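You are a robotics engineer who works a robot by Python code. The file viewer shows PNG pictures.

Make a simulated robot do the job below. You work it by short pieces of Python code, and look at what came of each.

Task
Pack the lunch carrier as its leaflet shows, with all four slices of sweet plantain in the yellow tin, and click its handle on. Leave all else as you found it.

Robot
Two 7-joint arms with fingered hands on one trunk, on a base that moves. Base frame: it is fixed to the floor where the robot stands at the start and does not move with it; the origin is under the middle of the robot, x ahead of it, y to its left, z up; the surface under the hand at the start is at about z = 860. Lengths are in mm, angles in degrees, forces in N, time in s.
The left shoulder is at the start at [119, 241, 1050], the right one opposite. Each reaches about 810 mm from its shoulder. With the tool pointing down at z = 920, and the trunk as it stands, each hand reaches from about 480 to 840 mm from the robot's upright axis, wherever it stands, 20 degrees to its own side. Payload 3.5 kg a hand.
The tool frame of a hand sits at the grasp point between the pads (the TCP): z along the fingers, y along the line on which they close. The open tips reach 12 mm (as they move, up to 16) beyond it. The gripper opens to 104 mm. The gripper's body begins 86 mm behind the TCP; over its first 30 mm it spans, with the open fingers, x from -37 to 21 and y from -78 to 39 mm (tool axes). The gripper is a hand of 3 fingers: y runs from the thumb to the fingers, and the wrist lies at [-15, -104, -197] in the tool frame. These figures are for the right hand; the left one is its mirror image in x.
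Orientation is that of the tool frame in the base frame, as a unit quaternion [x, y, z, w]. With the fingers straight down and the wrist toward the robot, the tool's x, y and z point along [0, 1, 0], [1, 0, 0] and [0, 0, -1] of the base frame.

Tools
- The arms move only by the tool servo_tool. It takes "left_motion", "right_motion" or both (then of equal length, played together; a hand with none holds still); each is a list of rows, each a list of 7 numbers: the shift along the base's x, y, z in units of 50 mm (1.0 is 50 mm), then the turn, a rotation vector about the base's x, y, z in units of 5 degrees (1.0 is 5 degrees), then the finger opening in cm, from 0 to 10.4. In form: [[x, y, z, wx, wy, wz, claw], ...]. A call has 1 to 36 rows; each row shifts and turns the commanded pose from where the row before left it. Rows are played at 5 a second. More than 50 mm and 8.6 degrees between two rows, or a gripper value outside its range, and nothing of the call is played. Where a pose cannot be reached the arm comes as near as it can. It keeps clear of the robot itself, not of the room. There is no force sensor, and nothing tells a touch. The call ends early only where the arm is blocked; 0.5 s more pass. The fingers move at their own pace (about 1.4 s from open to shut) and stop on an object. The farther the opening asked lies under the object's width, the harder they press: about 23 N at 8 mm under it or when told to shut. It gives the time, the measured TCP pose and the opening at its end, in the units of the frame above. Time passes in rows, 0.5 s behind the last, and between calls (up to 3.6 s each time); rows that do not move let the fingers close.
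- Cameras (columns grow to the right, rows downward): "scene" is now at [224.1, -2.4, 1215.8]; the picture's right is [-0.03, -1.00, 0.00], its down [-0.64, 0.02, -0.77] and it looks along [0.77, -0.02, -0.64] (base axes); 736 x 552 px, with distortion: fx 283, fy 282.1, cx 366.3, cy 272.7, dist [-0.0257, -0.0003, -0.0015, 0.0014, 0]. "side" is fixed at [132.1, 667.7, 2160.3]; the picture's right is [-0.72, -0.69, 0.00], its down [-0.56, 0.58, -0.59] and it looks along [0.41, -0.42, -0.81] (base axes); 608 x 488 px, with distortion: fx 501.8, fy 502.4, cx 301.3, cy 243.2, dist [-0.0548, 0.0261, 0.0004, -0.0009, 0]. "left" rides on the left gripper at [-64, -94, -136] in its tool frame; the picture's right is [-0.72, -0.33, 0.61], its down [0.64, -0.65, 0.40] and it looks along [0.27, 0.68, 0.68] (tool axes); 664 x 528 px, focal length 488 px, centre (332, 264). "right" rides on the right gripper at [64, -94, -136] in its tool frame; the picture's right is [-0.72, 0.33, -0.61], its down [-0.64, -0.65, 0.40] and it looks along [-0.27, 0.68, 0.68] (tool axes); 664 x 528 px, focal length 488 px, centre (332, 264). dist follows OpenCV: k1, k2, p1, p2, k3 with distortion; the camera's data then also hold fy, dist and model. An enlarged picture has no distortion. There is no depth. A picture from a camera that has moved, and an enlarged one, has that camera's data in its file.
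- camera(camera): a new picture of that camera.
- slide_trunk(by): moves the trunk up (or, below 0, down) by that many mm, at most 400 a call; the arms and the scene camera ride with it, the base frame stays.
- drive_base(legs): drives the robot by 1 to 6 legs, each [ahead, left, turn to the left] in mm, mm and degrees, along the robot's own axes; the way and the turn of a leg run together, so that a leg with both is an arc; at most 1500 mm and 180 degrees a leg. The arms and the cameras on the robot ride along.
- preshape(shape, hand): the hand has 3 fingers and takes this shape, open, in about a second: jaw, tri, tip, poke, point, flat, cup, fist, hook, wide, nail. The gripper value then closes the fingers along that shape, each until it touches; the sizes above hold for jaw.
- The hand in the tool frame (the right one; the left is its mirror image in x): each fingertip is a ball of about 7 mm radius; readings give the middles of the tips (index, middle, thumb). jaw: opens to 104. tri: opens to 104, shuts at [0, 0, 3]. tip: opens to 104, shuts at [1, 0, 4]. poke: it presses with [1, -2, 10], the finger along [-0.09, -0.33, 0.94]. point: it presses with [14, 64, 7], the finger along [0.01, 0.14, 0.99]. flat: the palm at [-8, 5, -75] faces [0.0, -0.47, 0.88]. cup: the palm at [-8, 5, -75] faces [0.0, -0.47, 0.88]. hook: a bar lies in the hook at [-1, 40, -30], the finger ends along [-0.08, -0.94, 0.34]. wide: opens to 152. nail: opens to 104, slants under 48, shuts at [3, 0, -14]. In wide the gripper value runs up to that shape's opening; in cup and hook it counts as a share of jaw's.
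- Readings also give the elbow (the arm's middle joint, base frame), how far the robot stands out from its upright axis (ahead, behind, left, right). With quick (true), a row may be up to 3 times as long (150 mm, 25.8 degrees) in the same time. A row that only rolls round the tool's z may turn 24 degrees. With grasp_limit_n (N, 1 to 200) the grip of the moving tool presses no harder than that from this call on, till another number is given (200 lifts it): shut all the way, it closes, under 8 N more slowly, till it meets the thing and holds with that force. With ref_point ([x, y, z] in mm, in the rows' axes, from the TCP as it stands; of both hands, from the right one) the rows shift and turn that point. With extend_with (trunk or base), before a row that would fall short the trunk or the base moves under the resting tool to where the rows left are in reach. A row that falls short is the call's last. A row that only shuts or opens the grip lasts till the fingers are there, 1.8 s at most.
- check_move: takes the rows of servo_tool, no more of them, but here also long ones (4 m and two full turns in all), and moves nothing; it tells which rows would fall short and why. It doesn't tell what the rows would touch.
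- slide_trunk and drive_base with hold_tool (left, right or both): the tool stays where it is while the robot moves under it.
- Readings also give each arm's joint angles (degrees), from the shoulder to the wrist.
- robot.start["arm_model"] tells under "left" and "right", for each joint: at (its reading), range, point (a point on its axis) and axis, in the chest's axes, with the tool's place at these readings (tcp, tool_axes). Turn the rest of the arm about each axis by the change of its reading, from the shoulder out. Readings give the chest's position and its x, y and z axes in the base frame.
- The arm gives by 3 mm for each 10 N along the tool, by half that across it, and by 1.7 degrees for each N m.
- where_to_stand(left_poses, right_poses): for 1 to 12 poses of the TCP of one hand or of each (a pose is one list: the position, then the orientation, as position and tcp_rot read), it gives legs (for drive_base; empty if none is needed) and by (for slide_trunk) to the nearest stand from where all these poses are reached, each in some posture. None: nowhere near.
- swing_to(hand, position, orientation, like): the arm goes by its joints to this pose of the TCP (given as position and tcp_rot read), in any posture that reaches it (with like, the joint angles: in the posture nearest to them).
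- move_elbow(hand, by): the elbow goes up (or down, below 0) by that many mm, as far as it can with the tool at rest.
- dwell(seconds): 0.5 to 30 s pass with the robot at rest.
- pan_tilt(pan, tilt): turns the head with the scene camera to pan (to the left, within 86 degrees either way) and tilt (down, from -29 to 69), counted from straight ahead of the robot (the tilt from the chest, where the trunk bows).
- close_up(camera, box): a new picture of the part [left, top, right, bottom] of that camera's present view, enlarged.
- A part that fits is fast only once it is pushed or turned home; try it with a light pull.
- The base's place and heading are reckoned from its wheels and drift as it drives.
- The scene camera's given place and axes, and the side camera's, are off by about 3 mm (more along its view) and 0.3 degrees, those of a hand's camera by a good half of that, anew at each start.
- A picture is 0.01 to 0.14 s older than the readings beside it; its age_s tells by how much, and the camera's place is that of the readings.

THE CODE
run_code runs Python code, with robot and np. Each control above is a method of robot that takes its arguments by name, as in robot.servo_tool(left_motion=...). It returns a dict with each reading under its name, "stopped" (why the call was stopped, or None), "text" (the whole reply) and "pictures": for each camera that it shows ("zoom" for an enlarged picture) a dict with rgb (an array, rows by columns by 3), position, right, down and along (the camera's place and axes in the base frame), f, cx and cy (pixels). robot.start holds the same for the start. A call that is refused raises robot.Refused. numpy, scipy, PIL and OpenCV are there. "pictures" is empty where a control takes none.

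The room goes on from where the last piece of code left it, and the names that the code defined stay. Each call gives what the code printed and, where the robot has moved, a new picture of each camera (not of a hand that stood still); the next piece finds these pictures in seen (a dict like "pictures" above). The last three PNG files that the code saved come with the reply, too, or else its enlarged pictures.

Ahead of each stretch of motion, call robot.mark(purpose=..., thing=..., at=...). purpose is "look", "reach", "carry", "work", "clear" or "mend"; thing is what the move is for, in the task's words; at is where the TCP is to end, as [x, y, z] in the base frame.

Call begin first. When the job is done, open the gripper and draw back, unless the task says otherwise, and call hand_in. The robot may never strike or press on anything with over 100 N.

Request:
begin()

```text
The code runs in /workdir/runs/start0.
t: 0.0
left_position: [482.0, 165.4, 1039.4]
left_tcp_rot: [0.708, 0.707, 0.0, 0.0]
left_grip_width: 103.7
left_shape: jaw
left_fingertips: [[-6.4, 57.9, 2.6], [11.1, 59.0, 4.3], [-0.4, -59.4, 2.2]]
left_joint angles: [110.4, 39.8, -52.8, 124.0, 76.3, -115.2, 73.0]
left_elbow: [364.4, 416.5, 1084.7]
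right_position: [495.3, -306.0, 1034.8]
right_tcp_rot: [0.707, 0.707, 0.0, 0.0]
right_grip_width: 103.7
right_shape: jaw
right_fingertips: [[5.2, 58.2, 3.5], [-11.5, 58.7, 4.1], [-0.4, -58.0, 1.5]]
right_joint angles: [90.0, 56.1, -27.4, 120.9, 73.0, -115.2, 45.6]
right_elbow: [299.1, -482.4, 1024.0]
trunk travel left (down, up): [-150.0, 604.0]
robot x, y, heading: [-2.0, -0.7, -0.2]
stands out: [571.0, 240.0, 490.0, 561.0]
chest position: [100.2, -0.0, 1055.5]
chest axes: [[0.9606, 0.0, -0.2779], [0.0, 1.0, 0.0], [0.2779, 0.0, 0.9606]]
head pan, tilt: [-1.7, 39.7]
at 0 s; pictures: scene, right, left, side
```

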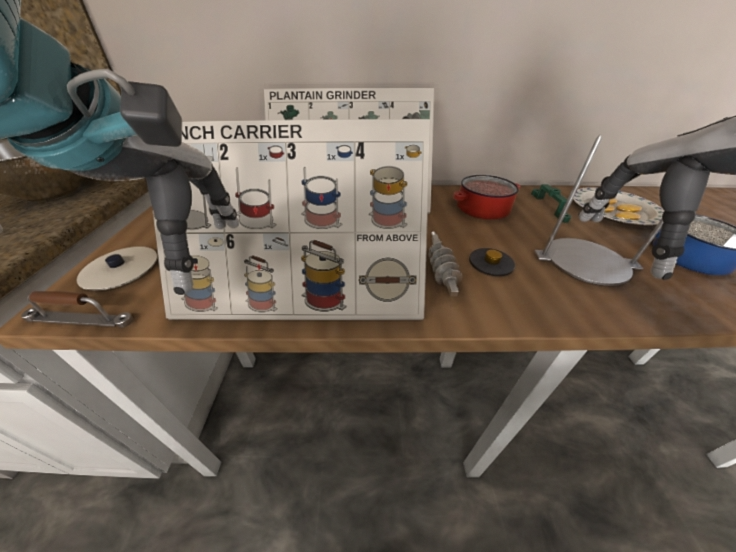

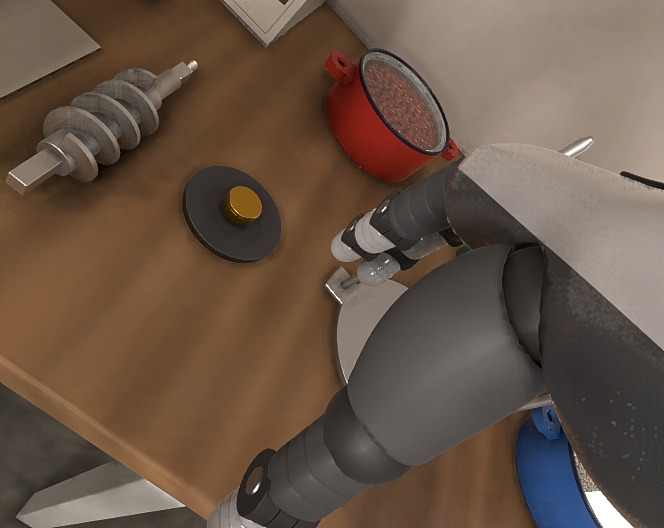

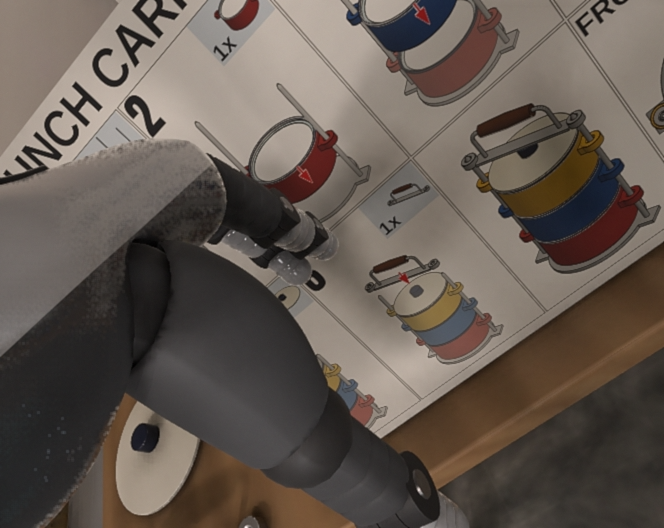

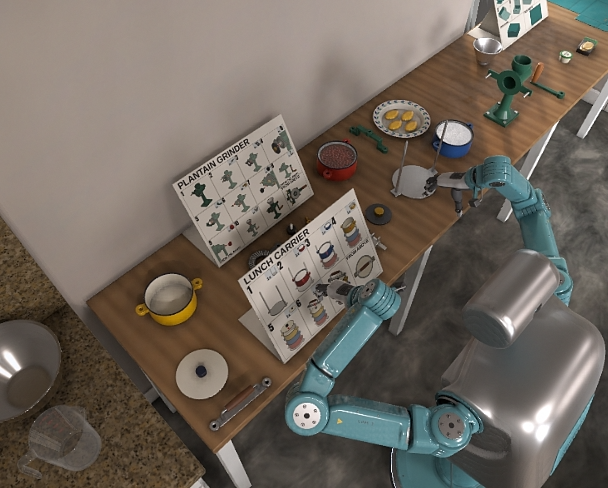

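```python
from PIL import Image
import cv2
def sv(p,name):
    Image.fromarray(p['rgb']).save(name)
r=robot.close_up(camera='scene',box=[150,110,440,330]); sv(r['pictures']['zoom'],'a.png')
print({k:v for k,v in r['pictures']['zoom'].items() if k!='rgb'}, r['pictures']['zoom']['rgb'].shape)
r=robot.close_up(camera='side',box=[300,70,500,240]); sv(r['pictures']['zoom'],'b.png')
r=robot.close_up(camera='side',box=[110,250,330,440]); sv(r['pictures']['zoom'],'c.png')
print(robot.start.keys())
print(robot.start['arm_model'])
print({k:{a:b for a,b in v.items() if a!='rgb'} for k,v in robot.start['pictures'].items()})
```

```text
{'position': array([ 224.1,   -2.4, 1215.8]), 'right': array([-0.0291, -0.9996,  0.    ]), 'down': array([-0.6383,  0.0186, -0.7696]), 'along': array([ 0.7692, -0.0224, -0.6386]), 'f': 689.1, 'cx': 548.4, 'cy': 406.9, 'age_s': 0.018} (550, 736, 3)
dict_keys(['stopped', 'text', 't', 'left_position', 'left_tcp_rot', 'left_grip_width', 'left_shape', 'left_fingertips', 'left_joint angles', 'left_elbow', 'right_position', 'right_tcp_rot', 'right_grip_width', 'right_shape', 'right_fingertips', 'right_joint angles', 'right_elbow', 'trunk travel left (down, up)', 'robot x, y, heading', 'stands out', 'chest position', 'chest axes', 'head pan, tilt', 'pictures', 'arm_model'])
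{'left': {'at': [110.39, 39.83, -52.78, 124.03, 76.33, -115.17, 72.96], 'range': [[-66.0, 170.0], [-23.0, 147.0], [-147.0, 147.0], [2.0, 144.0], [-164.0, 164.0], [-115.0, 115.0], [-172.0, 172.0]], 'point': [[20.0, 173.5, 0.0], [20.0, 240.5, 0.0], [85.1, 298.5, 24.2], [244.8, 416.1, 102.1], [250.1, 344.5, 162.1], [215.8, 180.7, 250.6], [259.8, 180.7, 217.6]], 'axis': [[0.0, -1.0, 0.0], [-0.3484, 0.0, 0.9374], [-0.7198, -0.6405, -0.2675], [0.6406, -0.4646, -0.6114], [0.1813, 0.8652, -0.4675], [-0.5737, -0.293, -0.7649], [-0.8, 0.0003, 0.5999]], 'slides': [False, False, False, False, False, False, False], 'tcp': [370.9, 165.5, 90.1], 'tool_axes': [[0.0002, 1.0, -0.0001], [0.9606, -0.0002, 0.2779], [0.2779, -0.0002, -0.9606]]}, 'right': {'at': [90.05, 56.13, -27.35, 120.94, 72.98, -115.17, 45.56], 'range': [[-66.0, 170.0], [-23.0, 147.0], [-147.0, 147.0], [2.0, 144.0], [-164.0, 164.0], [-115.0, 115.0], [-172.0, 172.0]], 'point': [[20.0, -173.5, 0.0], [20.0, -240.5, 0.0], [70.4, -315.6, 0.0], [199.0, -483.6, 25.7], [222.0, -442.7, 106.7], [229.5, -320.3, 250.9], [273.5, -320.3, 217.9]], 'axis': [[0.0, -1.0, 0.0], [0.0008, 0.0, -1.0], [0.5573, -0.8303, 0.0004], [-0.7378, -0.495, 0.4589], [0.04, 0.6465, 0.7618], [0.4284, -0.6999, 0.5715], [0.8, -0.0003, -0.6]], 'slides': [False, False, False, False, False, False, False], 'tcp': [384.7, -305.2, 90.4], 'tool_axes': [[0.0, 1.0, -0.0004], [0.9606, 0.0001, 0.2778], [0.2778, -0.0004, -0.9606]]}}
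{'scene': {'position': array([ 224.1,   -2.4, 1215.8]), 'right': array([-0.0291, -0.9996,  0.    ]), 'down': array([-0.6383,  0.0186, -0.7696]), 'along': array([ 0.7692, -0.0224, -0.6386]), 'f': 283.0, 'cx': 366.3, 'cy': 272.7, 'fy': 282.1, 'dist': array([-0.0257, -0.0003, -0.0015,  0.0014,  0.    ]), 'model': 'radial', 'age_s': 0.018}, 'right': {'position': array([ 399.9, -240.2, 1171.6]), 'right': array([ 0.3258, -0.7185,  0.6144]), 'down': array([-0.6518, -0.6415, -0.4046]), 'along': array([ 0.6848, -0.2687, -0.6774]), 'f': 487.5, 'cx': 332.0, 'cy': 264.0, 'age_s': 0.025}, 'left': {'position': array([ 386.8,  101.3, 1175.4]), 'right': array([-0.326 , -0.7202, -0.6124]), 'down': array([-0.6524,  0.6402, -0.4055]), 'along': array([ 0.6841,  0.2673, -0.6785]), 'f': 487.5, 'cx': 332.0, 'cy': 264.0, 'age_s': 0.04}, 'side': {'position': array([ 132.1,  667.7, 2160.3]), 'right': array([-0.7215, -0.6925,  0.    ]), 'down': array([-0.5609,  0.5844, -0.5864]), 'along': array([ 0.4061, -0.4231, -0.81  ]), 'f': 501.8, 'cx': 301.3, 'cy': 243.2, 'fy': 502.4, 'dist': array([-0.0548,  0.0261,  0.0004, -0.0009,  0.    ]), 'model': 'radial', 'age_s': 0.045}}
at 0 s; pictures: a.png, b.png, c.png
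```

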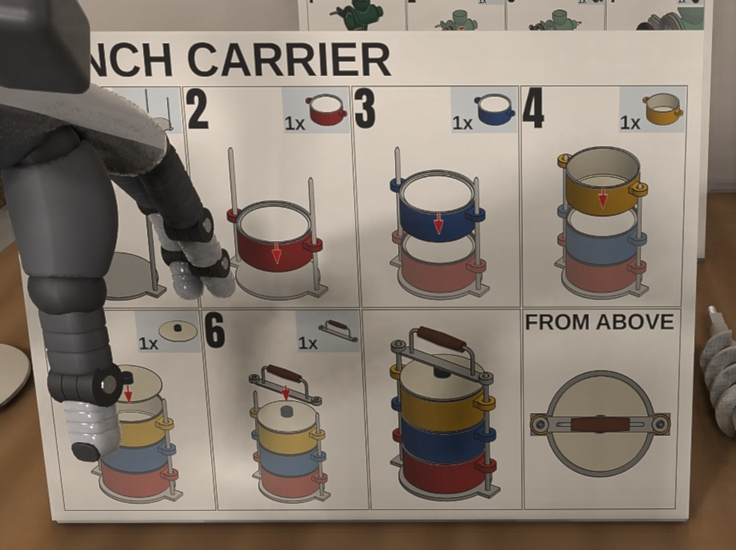

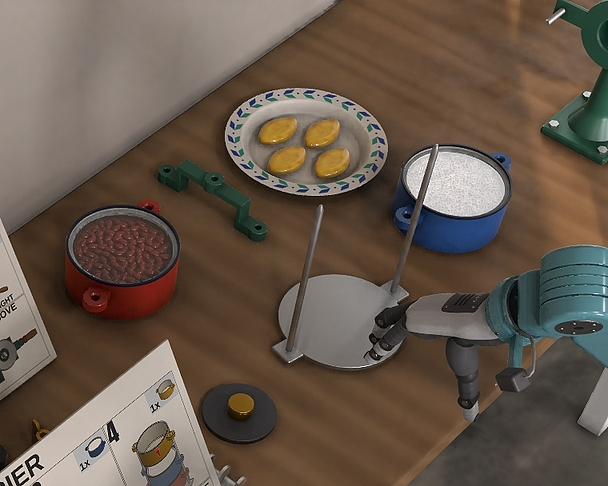

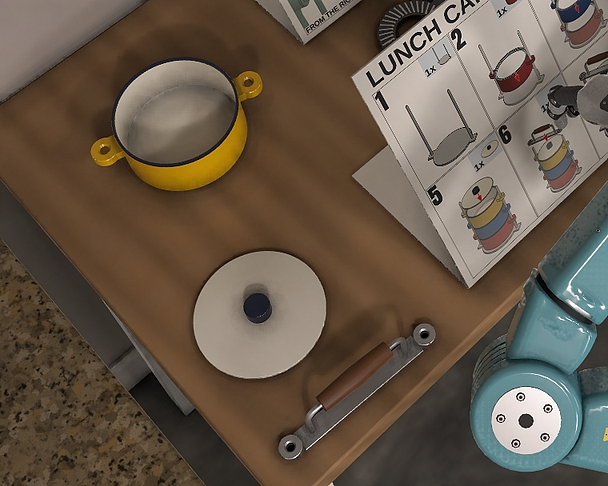

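```python
def ray(p,u,v):
    if 'dist' in p and p.get('dist') is not None:
        K=np.array([[p['f'],0,p['cx']],[0,p.get('fy',p['f']),p['cy']],[0,0,1.]])
        x,y=cv2.undistortPoints(np.array([[[u,v]]],float),K,np.array(p['dist'],float))[0,0]
    else:
        x,y=(u-p['cx'])/p['f'],(v-p['cy'])/p['f']
    d=np.array(p['right'])*x+np.array(p['down'])*y+np.array(p['along'])
    return np.array(p['position'],float),d/np.linalg.norm(d)
def onz(p,u,v,z):
    o,d=ray(p,u,v); return o+d*(z-o[2])/d[2]
def proj(p,P):
    P=np.atleast_2d(np.array(P,float))-np.array(p['position'])
    c=np.stack([P@np.array(p['right']),P@np.array(p['down']),P@np.array(p['along'])],1)
    if 'dist' in p and p.get('dist') is not None:
        K=np.array([[p['f'],0,p['cx']],[0,p.get('fy',p['f']),p['cy']],[0,0,1.]])
        return cv2.projectPoints(c,np.zeros(3),np.zeros(3),K,np.array(p['dist'],float))[0][:,0]
    return np.stack([p['cx']+p['f']*c[:,0]/c[:,2],p['cy']+p['f']*c[:,1]/c[:,2]],1)
def tri(obs):
    A=np.zeros((3,3));b=np.zeros(3);R=[]
    for p,u,v in obs:
        o,d=ray(p,u,v);M=np.eye(3)-np.outer(d,d);A+=M;b+=M@o;R.append((o,M))
    X=np.linalg.solve(A,b)
    return X,[round(float(np.linalg.norm(M@(X-o))),1) for o,M in R]
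Z={}
def zoom(cam,box,name):
    r=robot.close_up(camera=cam,box=box); p=r['pictures']['zoom']; Z[name]=p; sv(p,name+'.png'); return p
zoom('scene',[520,120,680,300],'s_frame')
zoom('scene',[10,220,170,340],'s_lid')
zoom('scene',[430,150,560,250],'s_red')
```

```text
at 0 s; pictures: s_frame.png, s_lid.png, s_red.png
```

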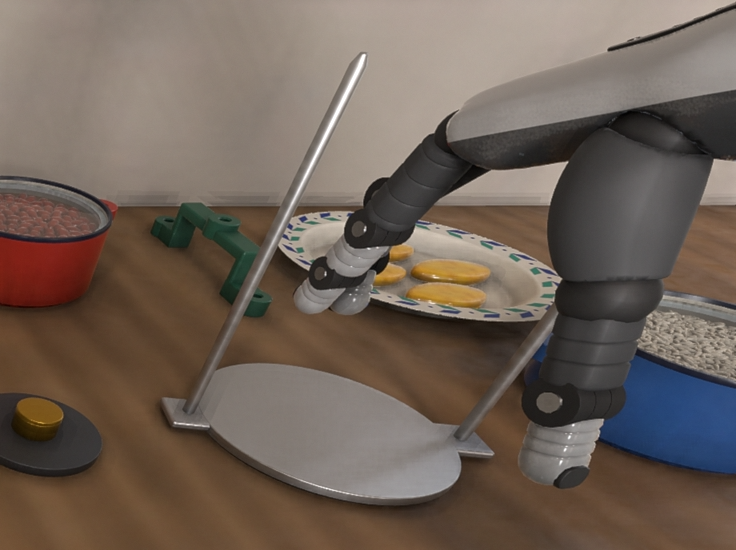

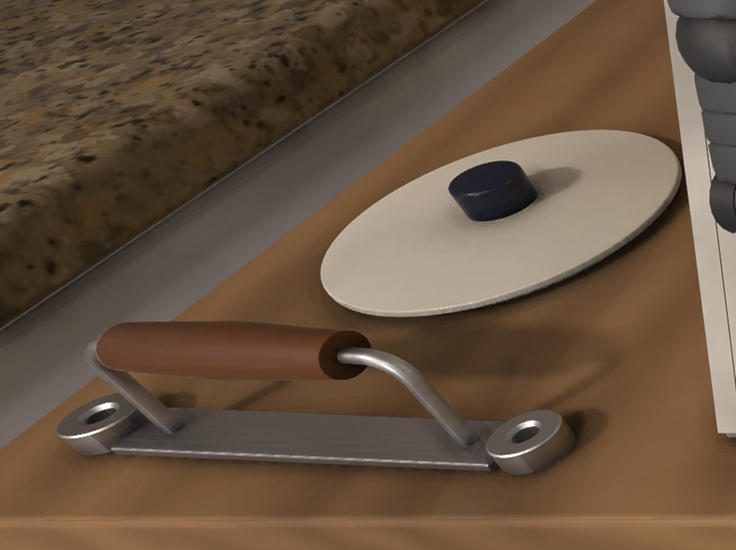

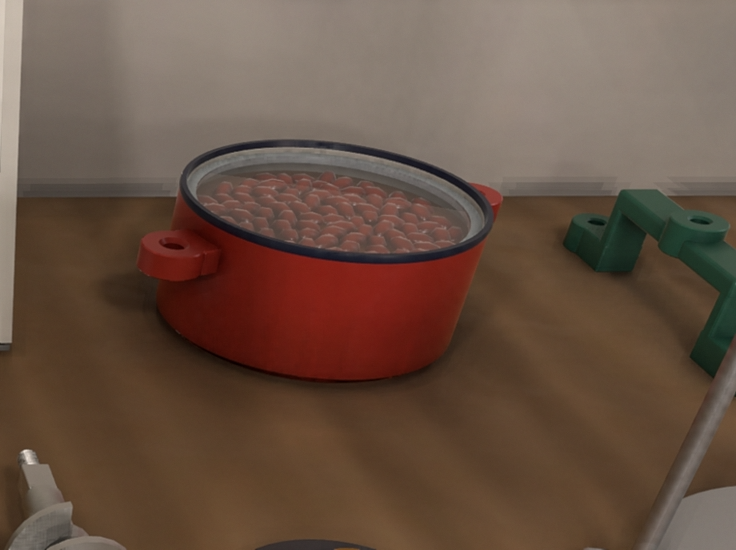

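```python
zoom('side',[375,110,485,205],'d_frame')
zoom('side',[300,125,390,195],'d_red')
zoom('side',[365,90,485,170],'d_plate')
```

```text
at 0 s; pictures: d_frame.png, d_red.png, d_plate.png
```

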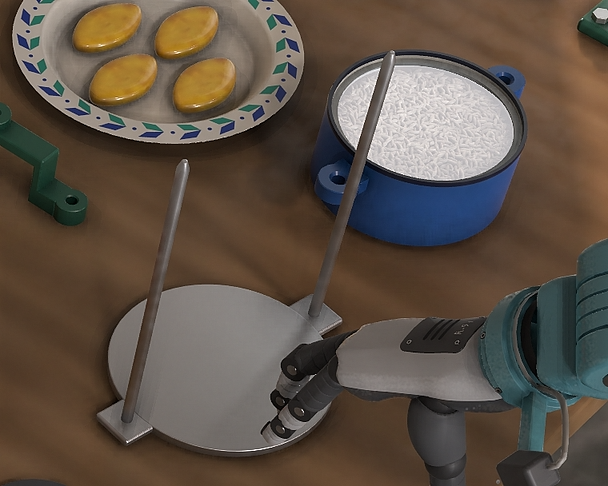

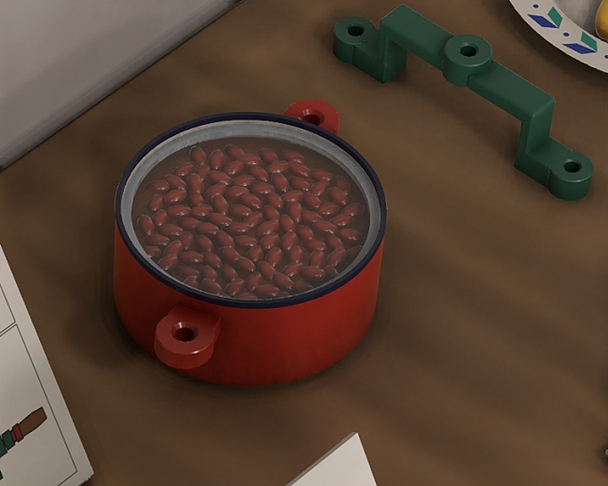

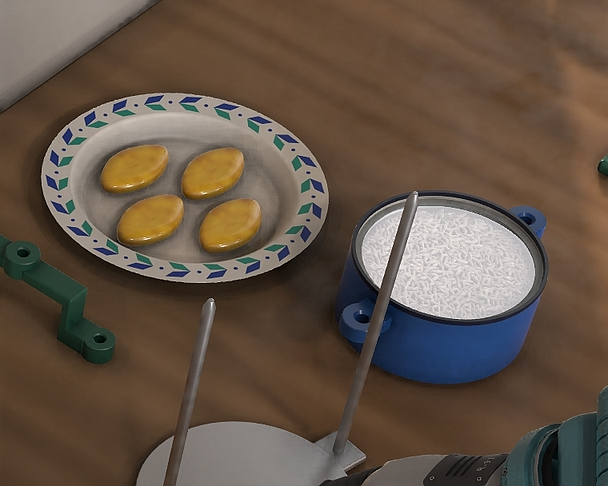

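```python
zoom('side',[125,260,215,335],'d_yel')
zoom('side',[165,340,285,440],'d_lid')
zoom('scene',[290,225,425,320],'s_leaf')
```

```text
at 0 s; pictures: d_yel.png, d_lid.png, s_leaf.png
```

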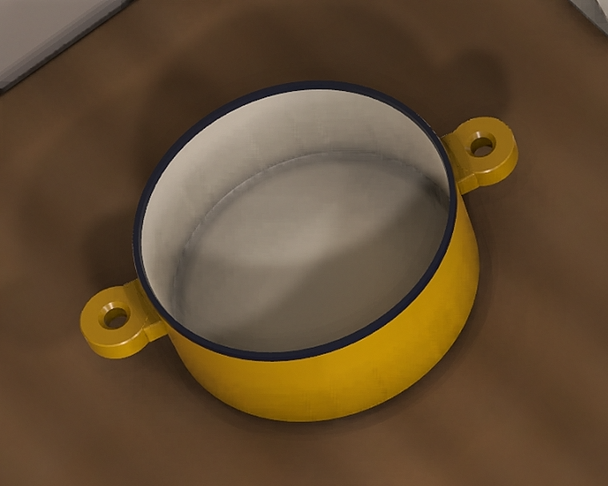

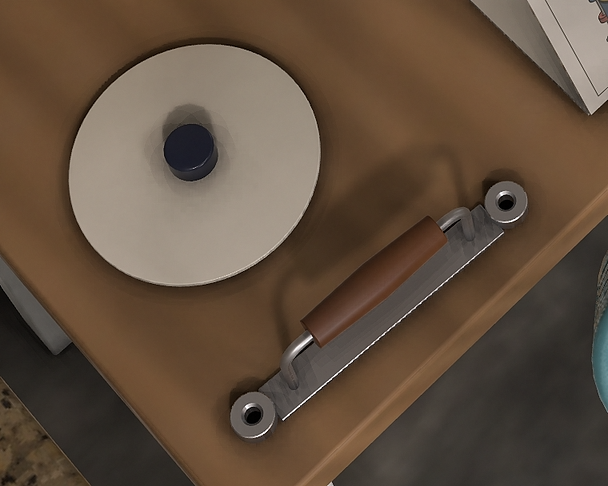

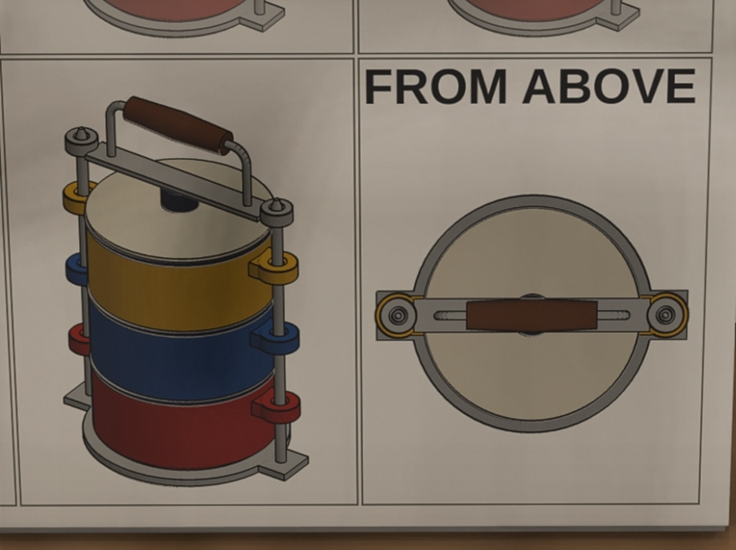

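```python
np.set_printoptions(precision=1,suppress=True)
def T2(a,ua,b,ub): 
    X,e=tri([(Z[a],*ua),(Z[b],*ub)]); return X,e
print('rodL tip',T2('s_frame',(363,54),'d_frame',(184,160)))
print('rodL base',T2('s_frame',(189,411),'d_frame',(127,419)))
print('rodR base',T2('s_frame',(460,437),'d_frame',(314,314)))
print('red near',T2('s_red',(171,243),'d_red',(185,331)))
print('hand1',T2('s_lid',(99,412),'d_lid',(253,413)))
print('hand2',T2('s_lid',(526,432),'d_lid',(506,201)))
print('knob',T2('s_lid',(486,178),'d_lid',(189,147)))
print('green mid',T2('s_red',(701,220),'d_red',(467,50)))
print('green far',T2('s_red',(597,221),'d_red',(355,30)))
print('frame corner',T2('s_frame',(163,399),'d_frame',(97,414)), T2('s_frame',(173,424),'d_frame',(127,441)))
```

```text
rodL tip (array([ 698. , -392. , 1100.6]), [0.5, 0.5])
rodL base (array([ 698. , -394.4,  864.2]), [0.3, 0.3])
rodR base (array([ 663.3, -565.6,  863.7]), [1.0, 1.0])
red near (array([ 898.3, -259.7,  912.9]), [0.2, 0.2])
hand1 (array([545.3, 555.5, 873.8]), [2.1, 2.1])
hand2 (array([531.6, 384.6, 873.2]), [1.4, 1.4])
knob (array([676.2, 487.5, 887.7]), [1.9, 1.9])
green mid (array([ 933.6, -532.9,  904.8]), [1.9, 1.9])
green far (array([1011.9, -534.2,  870.7]), [1.6, 1.6])
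frame corner (array([ 716.7, -385.7,  861.8]), [0.3, 0.3]) (array([ 687. , -379.3,  861.5]), [0.7, 0.7])
at 0 s; pictures: none, as the robot has not moved
```

```python
from scipy.optimize import least_squares
from scipy.ndimage import map_coordinates, gaussian_filter
def circ(c,r,n=180,a0=0,a1=360):
    a=np.radians(np.linspace(a0,a1,n,endpoint=False)); return np.stack([c[0]+r*np.cos(a),c[1]+r*np.sin(a),np.full(n,c[2])],1)
def rim_pts(p,c,r,w=6,n=120):
    # darkest bluish line near the circle
    im=p['rgb'].astype(float); sc=gaussian_filter(im[...,0]*1.5+im[...,1]*0.5-im[...,2]*0.8,0.8)
    rs=np.linspace(r-w,r+w,61); out=[]
    for a in np.linspace(0,2*np.pi,n,endpoint=False):
        P=np.stack([c[0]+rs*np.cos(a),c[1]+rs*np.sin(a),np.full(len(rs),c[2])],1); uv=proj(p,P)
        if uv.min()<1 or uv[:,0].max()>im.shape[1]-2 or uv[:,1].max()>im.shape[0]-2: continue
        s=map_coordinates(sc,[uv[:,1],uv[:,0]],order=1)
        i=s.argmin(); 
        if i<3 or i>len(rs)-4: continue
        th=s[i]+0.4*(min(s[:i].max(),s[i:].max())-s[i])
        l=i;h=i
        while l>0 and s[l-1]<th:l-=1
        while h<len(s)-1 and s[h+1]<th:h+=1
        q=(uv[l]+uv[h])/2
        col=im[int(round(q[1])),int(round(q[0]))]
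        if col[2]>=col[0] and col.max()<110: out.append(q)
    return np.array(out)
def fit_circle(obs,c,r,fixz=None,fixr=None):
    def f(x):
        z=fixz if fixz is not None else x[2]; rr=fixr if fixr is not None else x[3]
        res=[]
        for p,pts in obs:
            for u,v in pts:
                P=onz(p,u,v,z); res.append(np.hypot(P[0]-x[0],P[1]-x[1])-rr)
        return np.array(res)
    s=least_squares(f,[*c,r],loss='soft_l1',f_scale=0.5)
    x=s.x.copy()
    if fixz is not None:x[2]=fixz
    if fixr is not None:x[3]=fixr
    return x,np.median(np.abs(s.fun))
def overlay(p,items,name,pts=None):
    im=p['rgb'].copy()
    for P in items:
        for u,v in proj(p,P):
            if abs(u)<5000 and abs(v)<5000: cv2.circle(im,(int(round(u)),int(round(v))),1,(0,255,0),-1)
    if pts is not None:
        for u,v in pts: cv2.circle(im,(int(round(u)),int(round(v))),1,(255,0,255),-1)
    Image.fromarray(im).save(name)
x,e=fit_circle([(Z['d_red'],[(117,205),(250,115),(383,215),(255,303),(155,140),(350,155),(150,270),(350,275)]),(Z['s_red'],[(183,182),(315,143),(490,217),(380,259),(240,232)])],(950,-320,920),65)
print(x,e)
for i in range(2):
    obs=[(Z[k],rim_pts(Z[k],x[:3],x[3])) for k in('d_red','s_red')]
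    x,e=fit_circle(obs,x[:3],x[3]); print(x,e,[len(o[1]) for o in obs])
red=x
overlay(Z['s_red'],[circ(x[:3],x[3],60),circ([x[0],x[1],858],x[3]+1.5,60)],'a.png',obs[1][1])
overlay(Z['d_red'],[circ(x[:3],x[3],60),circ([x[0],x[1],858],x[3]+1.5,60)],'b.png',obs[0][1])
zr=x[2]
print('red lugs',onz(Z['d_red'],185,331,912.9),onz(Z['d_red'],312,118,912.9))
print('blue lugs',onz(Z['d_frame'],338,179,912.9),onz(Z['d_frame'],507,78,912.9))
print('yel lugs',onz(Z['d_yel'],115,316,912.9),onz(Z['d_yel'],482,145,912.9))
for k,c in (('d_frame',onz(Z['d_frame'],428,118,zr)),('d_yel',onz(Z['d_yel'],295,218,zr))):
    xx=np.r_[c,x[3]]
    for i in range(2):
        pts=rim_pts(Z[k],xx[:3],xx[3]); xx,e=fit_circle([(Z[k],pts)],xx[:3],xx[3],fixz=zr)
    print(k,xx,e,len(pts))
print('rodR tip',onz(Z['d_frame'],391,52,1100.6))
for uv in [(134,168),(213,172),(150,220),(230,225)]: print('slice',onz(Z['d_plate'],*uv,872))
```

```text
[ 927.3 -342.1  922.7   69.4] 0.43761808212653364
[ 926.9 -342.3  922.5   69.3] 0.5015448063158132 [120, 98]
[ 926.9 -342.3  922.5   69.3] 0.4776176820837108 [120, 98]
red lugs [ 898.3 -260.   912.9] [ 954.4 -423.6  912.9]
blue lugs [ 707.9 -638.8  912.9] [ 680.  -813.4  912.9]
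yel lugs [925.8 493.5 912.9] [878.5 327.5 912.9]
d_frame [ 695.2 -726.3  922.5   69.1] 0.25021062226699087 61
d_yel [903.6 410.5 922.5  68.9] 0.05224212347710733 120
rodR tip [ 663.6 -561.  1100.6]
slice [ 953.1 -698.7  872. ]
slice [ 905.6 -737.7  872. ]
slice [ 906.9 -659.   872. ]
slice [ 859.1 -696.9  872. ]
at 0 s; pictures: a.png, b.png
```

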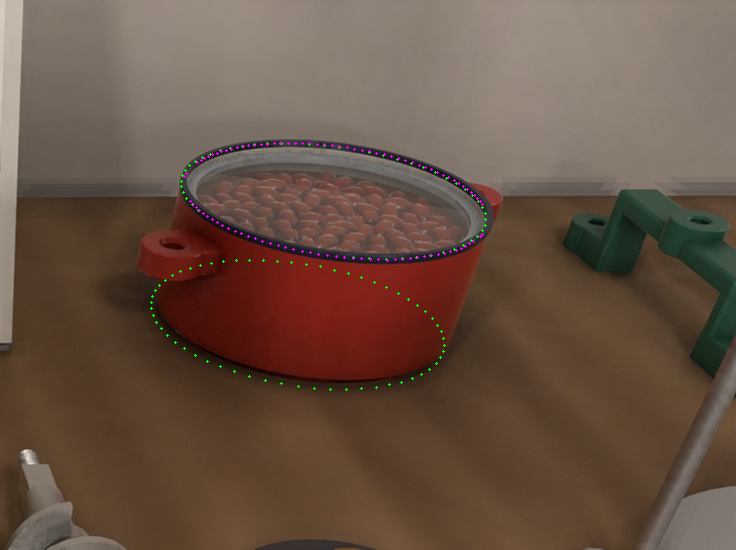

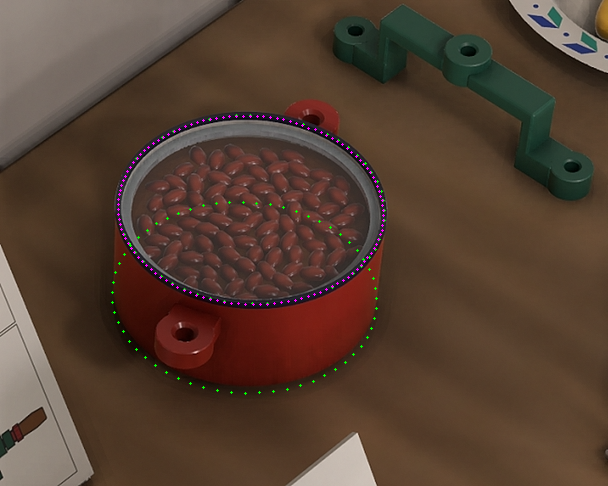

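```python
S0=robot.start['pictures']
sc,sd=S0['scene'],S0['side']
print('leaf TR',tri([(sc,430,119),(sd,354,188)]))
print('leaf BR',tri([(sc,423,319),(sd,379,273)]), onz(sc,423,319,860))
print('leaf BL',tri([(sc,166,319),(sd,285,364)]), onz(sc,166,319,860))
print('leaf2 TR',tri([(sc,434,88),(sd,281,114)]))
print('leaf2 TL',tri([(sc,264,89),(sd,171,184)]))
print('leaf2 BL',onz(sd,219,267,860),'BR',onz(sd,314,196,860))
print('leaf TL',onz(sd,237,280,1085), 'foot', onz(sd,238,319,860))
print('table corners',onz(sd,213,450,858),onz(sd,86,302,858),onz(sc,400,341,858),onz(sc,700,338,858))
print('leg foot',onz(sc,472,478,0),onz(sc,210,478,0),onz(sc,718,468,0))
print('cabinet',onz(sc,160,478,0),onz(sc,0,470,0))
print('counter', tri([(sc,150,200),(sd,72,322)]))
print('grinder base',onz(sd,501,117,860),'top',onz(sd,521,62,1150))
from scipy.spatial.transform import Rotation as Rot
R0=np.array([[0,1,0],[1,0,0],[0,0,-1.]])
def Rdown(yaw,lean=0,roll=0):
    return Rot.from_euler('z',yaw,degrees=True).as_matrix()@Rot.from_euler('y',-lean,degrees=True).as_matrix()@Rot.from_euler('x',roll,degrees=True).as_matrix()@R0
def Q(R): return Rot.from_matrix(R).as_quat().tolist()
def pose(p,yaw,lean=0): return [float(a) for a in p]+Q(Rdown(yaw,lean))
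print(np.degrees(np.arctan2(-423.6+260,954.4-898.3))+90, np.degrees(np.arctan2(-813.4+638.8,680-707.9))+90, np.degrees(np.arctan2(-563+393,663.5-698))+90,np.degrees(np.arctan2(327.5-493.5,878.5-925.8))+90)
P=[pose([927,-342,885],19),pose([927,-342,1000],19),pose([681,-478,1140],-11.5),pose([681,-478,890],-11.5),pose([695,-726,885],-9),pose([695,-726,1140],-9)]
r=robot.where_to_stand(right_poses=P); print(r['text'])
```

```text
leaf TR (array([ 674.6, -107.5, 1128.2]), [0.4, 0.4])
leaf BR (array([ 539.2, -106. ,  846.8]), [2.7, 2.7]) [ 530.2 -104.6  860. ]
leaf BL (array([532.4, 314.8, 868.5]), [0.7, 0.7]) [540.7 322.5 860. ]
leaf2 TR (array([1044.7, -192.3, 1124.9]), [1.3, 1.3])
leaf2 TL (array([1057.7,  229.8, 1123.8]), [1.6, 1.6])
leaf2 BL [905.  230.5 860. ] BR [ 891. -186.  860.]
leaf TL [ 708.8  300.3 1085. ] foot [729.  309.9 860. ]
table corners [504.3 596.7 858. ] [1098.1  587.1  858. ] [488.8 -61.8 858. ] [ 474.8 -540.1  858. ]
leg foot [ 509.2 -392.4    0. ] [531.8 558.    0. ] [  485.  -1336.6     0. ]
cabinet [532.2 742.9   0. ] [ 547.9 1381.6    0. ]
counter (array([1077.8,  657.2,  834. ]), [9.4, 9.4])
grinder base [  639.7 -1006.4   860. ] top [ 625.4 -938.8 1150. ]
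18.92733049147337 -9.078757865988948 -11.471876021046754 -15.904359618299495
legs: [[225.0, -150.0, 0.0], [0.0, 0.0, 15.0]]
by: 100.0
at 0 s; pictures: scene, side
```

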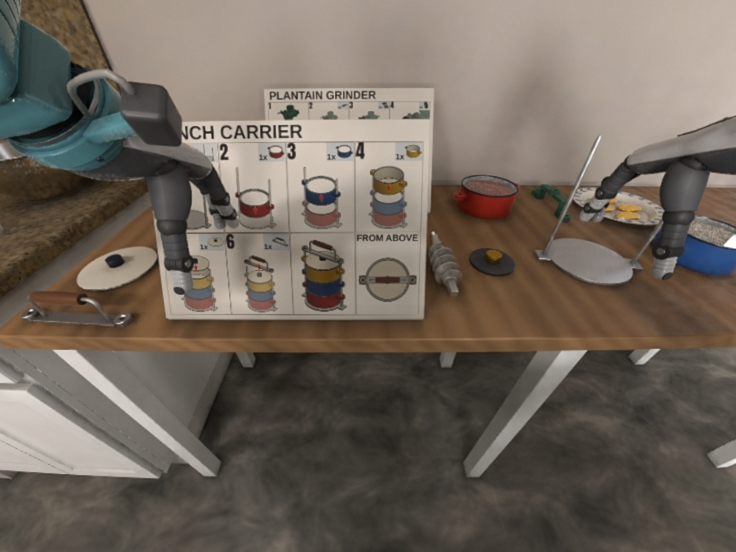

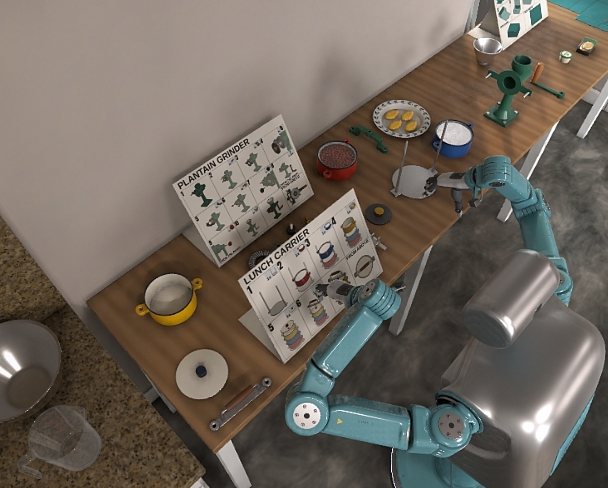

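```python
zoom('side',[350,230,608,488],'d_base')
zoom('side',[460,30,600,145],'d_grind')
AM=robot.start['arm_model']
def chest(rd):
    return np.array(rd['chest position'],float),np.array(rd['chest axes'],float).T
def fk(side,q,ch):
    m=AM[side]; Rr=np.eye(3); t=np.zeros(3); pts=[]
    for i in range(7):
        a=np.array(m['axis'][i]);a=a/np.linalg.norm(a); p=np.array(m['point'][i])
        pts.append(Rr@p+t)
        Ri=Rot.from_rotvec(a*np.radians(q[i]-m['at'][i])).as_matrix()
        t=Rr@(p-Ri@p)+t; Rr=Rr@Ri
    tcp=Rr@np.array(m['tcp'])+t; Rt=Rr@np.array(m['tool_axes']).T
    c,Rc=ch
    return Rc@tcp+c,Rc@Rt,np.array([Rc@p+c for p in pts])
ch0=chest(robot.start)
print(fk('right',robot.start['right_joint angles'],ch0))
def ik(side,p,R,ch,q0,w=0.02):
    lo,hi=np.array(AM[side]['range']).T
    def f(q):
        t,Rt,_=fk(side,q,ch)
        return np.r_[t-p,Rot.from_matrix(Rt@R.T).as_rotvec()*300,w*(q-q0)]
    s=least_squares(f,np.clip(q0,lo+.1,hi-.1),bounds=(lo,hi))
    return s.x,np.linalg.norm(s.fun[:6])
for z in (1050,1100,1150): print(z,onz(sd,521,62,z),onz(sd,489,73,z))
for P in ([pose([927,-342,885],19)],[pose([953,-699,865],0),pose([906,-738,865],0),pose([681,-478,1140],-11.5),pose([681,-478,1000],-11.5)]):
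    print(robot.where_to_stand(right_poses=P)['text'])
print(robot.where_to_stand(left_poses=[pose([903,410,885],-16)])['text'])
print(robot.where_to_stand(right_poses=[pose([903,410,885],-16)])['text'])
```

```text
(array([ 494.9, -305.1, 1034.8]), array([[ 0.,  1., -0.],
       [ 1., -0., -0.],
       [-0., -0., -1.]]), array([[ 119.4, -173.5, 1049.9],
       [ 119.4, -240.5, 1049.9],
       [ 167.9, -315.6, 1035.9],
       [ 298.6, -483.5, 1024.7],
       [ 343.4, -442.6, 1096. ],
       [ 390.9, -320.2, 1232.4],
       [ 423.9, -320.2, 1188.4]]))
1050 [  674.2 -1097.8  1050. ] [ 725.1 -949.9 1050. ]
1100 [  649.8 -1018.3  1100. ] [ 698.4 -877.  1100. ]
1150 [ 625.4 -938.8 1150. ] [ 671.7 -804.2 1150. ]
legs: [[225.0, -75.0, 0.0], [0.0, 0.0, 15.0]]
by: 0.0
legs: [[225.0, -375.0, 0.0], [0.0, 0.0, 15.0]]
by: 0.0
legs: [[225.0, 150.0, 0.0]]
by: 0.0
legs: [[225.0, 375.0, 0.0], [0.0, 0.0, 15.0]]
by: 0.0
at 0 s; pictures: scene, side, d_base.png, d_grind.png
```

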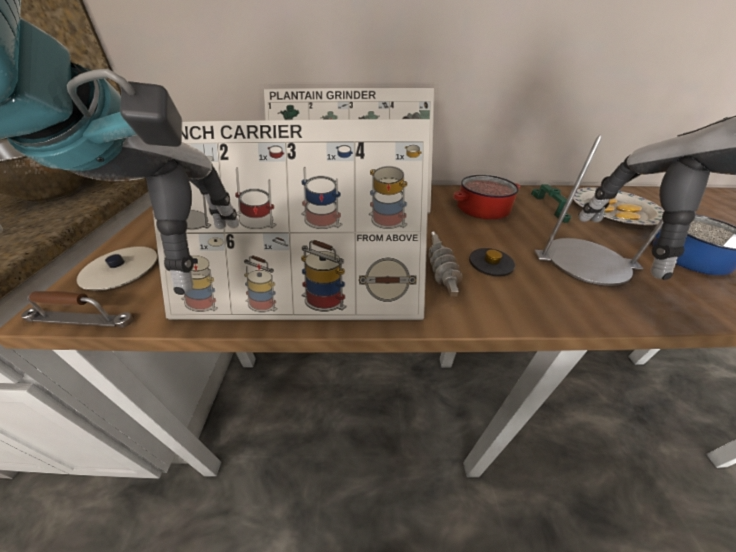

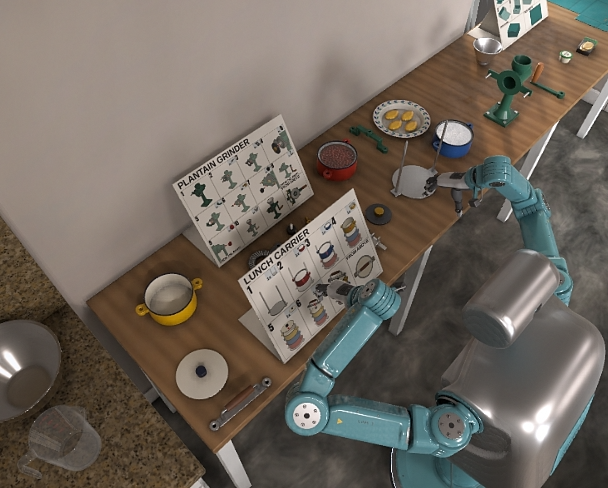

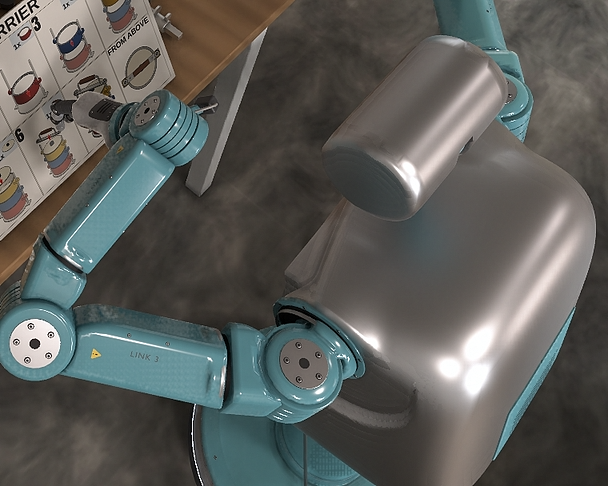

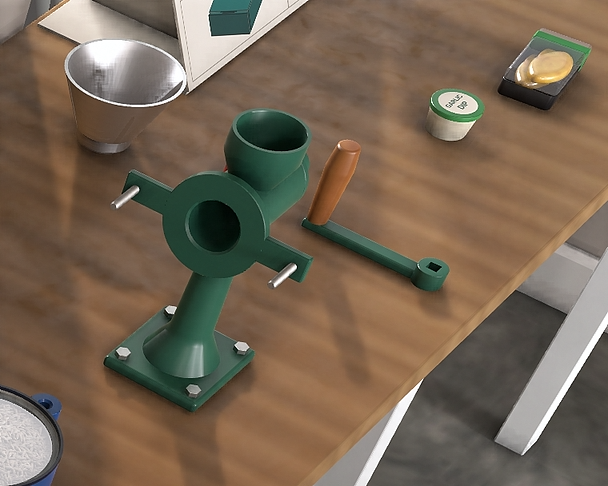

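```python
def show(r,keys=('left','right')):
    print('t',r['t'],'stopped',r['stopped'])
    for k in keys:
        print(k,np.array(r[k+'_position']),np.round(r[k+'_tcp_rot'],3).tolist(),r[k+'_grip_width'],'q',r[k+'_joint angles'],'elb',r[k+'_elbow'])
    print('base',r['robot x, y, heading'],'chest',r['chest position'],r['chest axes'][0],'trunk',r['trunk travel left (down, up)'])
robot.mark(purpose='reach',thing='red tin',at=[927,-342,885])
rd=robot.slide_trunk(by=140); show(rd); print(rd['text'])
```

```text
t 2.3 stopped None
left [ 483.4  166.4 1178.5] [0.707, 0.707, -0.003, -0.003] 103.7 q [96.9, 35.0, -49.4, 113.9, 66.6, -115.4, 62.4] elb [329.2, 396.6, 1203.0]
right [ 495.8 -305.2 1174.9] [0.707, 0.708, -0.001, -0.002] 103.7 q [82.6, 49.5, -29.4, 110.5, 64.4, -114.0, 38.1] elb [276.5, -463.7, 1160.3]
base [-1.9, -0.7, -0.2] chest [50.0, 0.2, 1194.4] [0.9903, 0.0, -0.1386] trunk [-290.0, 464.0]
t: 2.3
left_position: [483.4, 166.4, 1178.5]
left_tcp_rot: [0.707, 0.707, -0.003, -0.003]
left_grip_width: 103.7
left_shape: jaw
left_fingertips: [[-6.4, 57.9, 2.6], [11.1, 59.0, 4.3], [-0.4, -59.4, 2.2]]
left_joint angles: [96.9, 35.0, -49.4, 113.9, 66.6, -115.4, 62.4]
left_elbow: [329.2, 396.6, 1203.0]
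right_position: [495.8, -305.2, 1174.9]
right_tcp_rot: [0.707, 0.708, -0.001, -0.002]
right_grip_width: 103.7
right_shape: jaw
right_fingertips: [[5.2, 58.2, 3.5], [-11.5, 58.7, 4.1], [-0.4, -58.0, 1.5]]
right_joint angles: [82.6, 49.5, -29.4, 110.5, 64.4, -114.0, 38.1]
right_elbow: [276.5, -463.7, 1160.3]
trunk travel left (down, up): [-290.0, 464.0]
robot x, y, heading: [-1.9, -0.7, -0.2]
stands out: [571.0, 240.0, 470.0, 539.0]
chest position: [50.0, 0.2, 1194.4]
chest axes: [[0.9903, 0.0, -0.1386], [0.0, 1.0, 0.0], [0.1386, 0.0, 0.9903]]
head pan, tilt: [-1.7, 39.7]
at 2 s; pictures: scene, right, left, side
```

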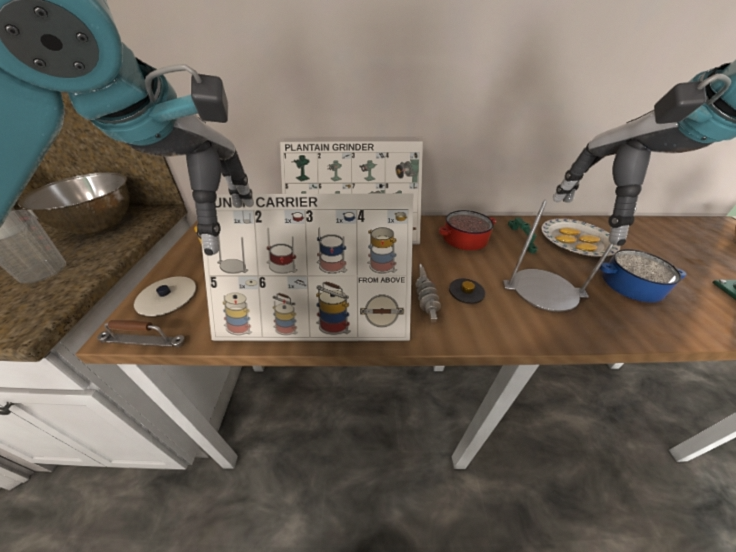

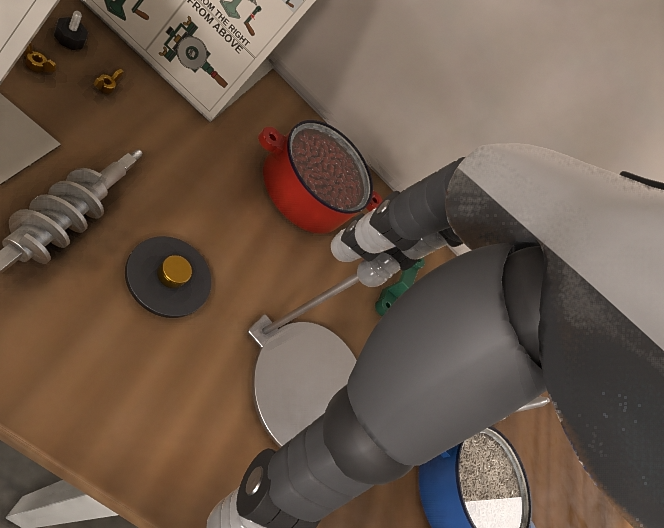

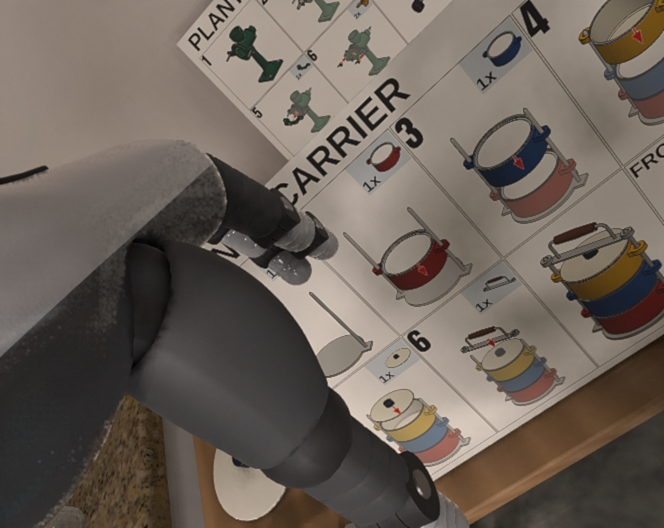

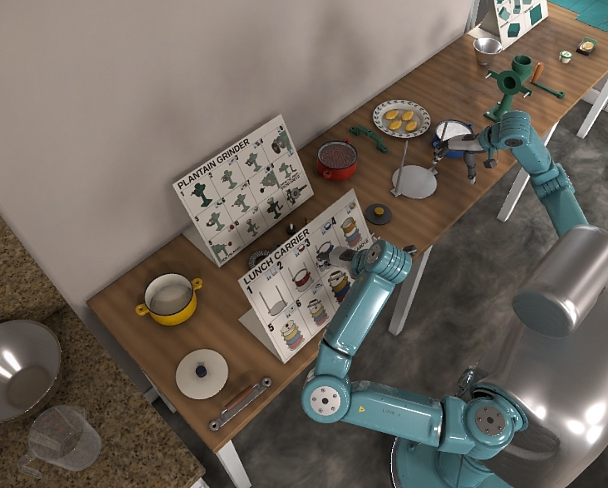

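```python
from scipy.spatial.transform import Slerp
def cur(rd,side): return np.array(rd[side+'_position'],float),Rot.from_quat(rd[side+'_tcp_rot']).as_matrix()
def rows_lin(p0,R0_,wps,step=45,astep=8):
    rows=[];p=np.array(p0,float);R=R0_
    for (p1,R1,g) in wps:
        p1=np.array(p1,float); rv=Rot.from_matrix(R1@R.T).as_rotvec(degrees=True)
        n=max(1,int(np.ceil(max(np.linalg.norm(p1-p)/step,np.linalg.norm(rv)/astep))))
        rows+=[[*((p1-p)/n/50),*(rv/n/5),g]]*n
        p=p1;R=R1
    return [[float(a) for a in r] for r in rows]
def hyp(base,side,wps):
    # check a path as seen from a supposed stand
    Rb=Rot.from_euler('z',base[2],degrees=True).as_matrix(); b=np.array([base[0],base[1],0])
    bc=rd['robot x, y, heading']; Rc=Rot.from_euler('z',bc[2],degrees=True).as_matrix(); c=np.array([bc[0],bc[1],0])
    W=[(Rc@Rb.T@(np.array(p)-b)+c,Rc@Rb.T@R,g) for p,R,g in wps]
    p0,Ra=cur(rd,side)
    rows=rows_lin(p0,Ra,W,step=4000,astep=170)
    return robot.check_move(**{side+'_motion':rows})['text']
path=[([927,-342,1000],Rdown(19),10),([927,-342,885],Rdown(19),10),([927,-342,1000],Rdown(19),10),([800,-400,1155],Rdown(0),10),([681,-478,1155],Rdown(-11.5),10),([681,-478,890],Rdown(-11.5),10),([681,-478,1155],Rdown(-11.5),10),([695,-726,1155],Rdown(-9),10),([695,-726,885],Rdown(-9),10)]
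for b in [(200,-250,0),(215,-200,0),(200,-250,10),(200,-280,15),(190,-300,20)]:
    print(b,hyp(b,'right',path))
print(np.linalg.norm(fk('right',[0,0,0,2,0,0,0],ch0)[2][5]-fk('right',[0,0,0,2,0,0,0],ch0)[2][1]))
zoom('scene',[490,190,630,320],'s2_frame'); zoom('scene',[590,230,700,310],'s2_blue'); zoom('side',[380,105,460,205],'d2_frame')
```

```text
(200, -250, 0) every row is in reach
right fingertips at the last pose, as now bent (base frame): [[549.0, -482.0, 883.0], [547.0, -499.0, 882.0], [432.0, -469.0, 884.0]]
(215, -200, 0) every row is in reach
right fingertips at the last pose, as now bent (base frame): [[533.0, -532.0, 883.0], [532.0, -549.0, 882.0], [417.0, -519.0, 884.0]]
(200, -250, 10) every row is in reach
right fingertips at the last pose, as now bent (base frame): [[457.0, -570.0, 883.0], [452.0, -587.0, 882.0], [344.0, -537.0, 884.0]]
(200, -280, 15) every row is in reach
right fingertips at the last pose, as now bent (base frame): [[413.0, -579.0, 883.0], [407.0, -595.0, 882.0], [304.0, -537.0, 884.0]]
(190, -300, 20) every row is in reach
right fingertips at the last pose, as now bent (base frame): [[377.0, -598.0, 883.0], [370.0, -613.0, 882.0], [272.0, -546.0, 884.0]]
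580.8920792479641
at 2 s; pictures: scene, side, s2_frame.png, s2_blue.png, d2_frame.png
```

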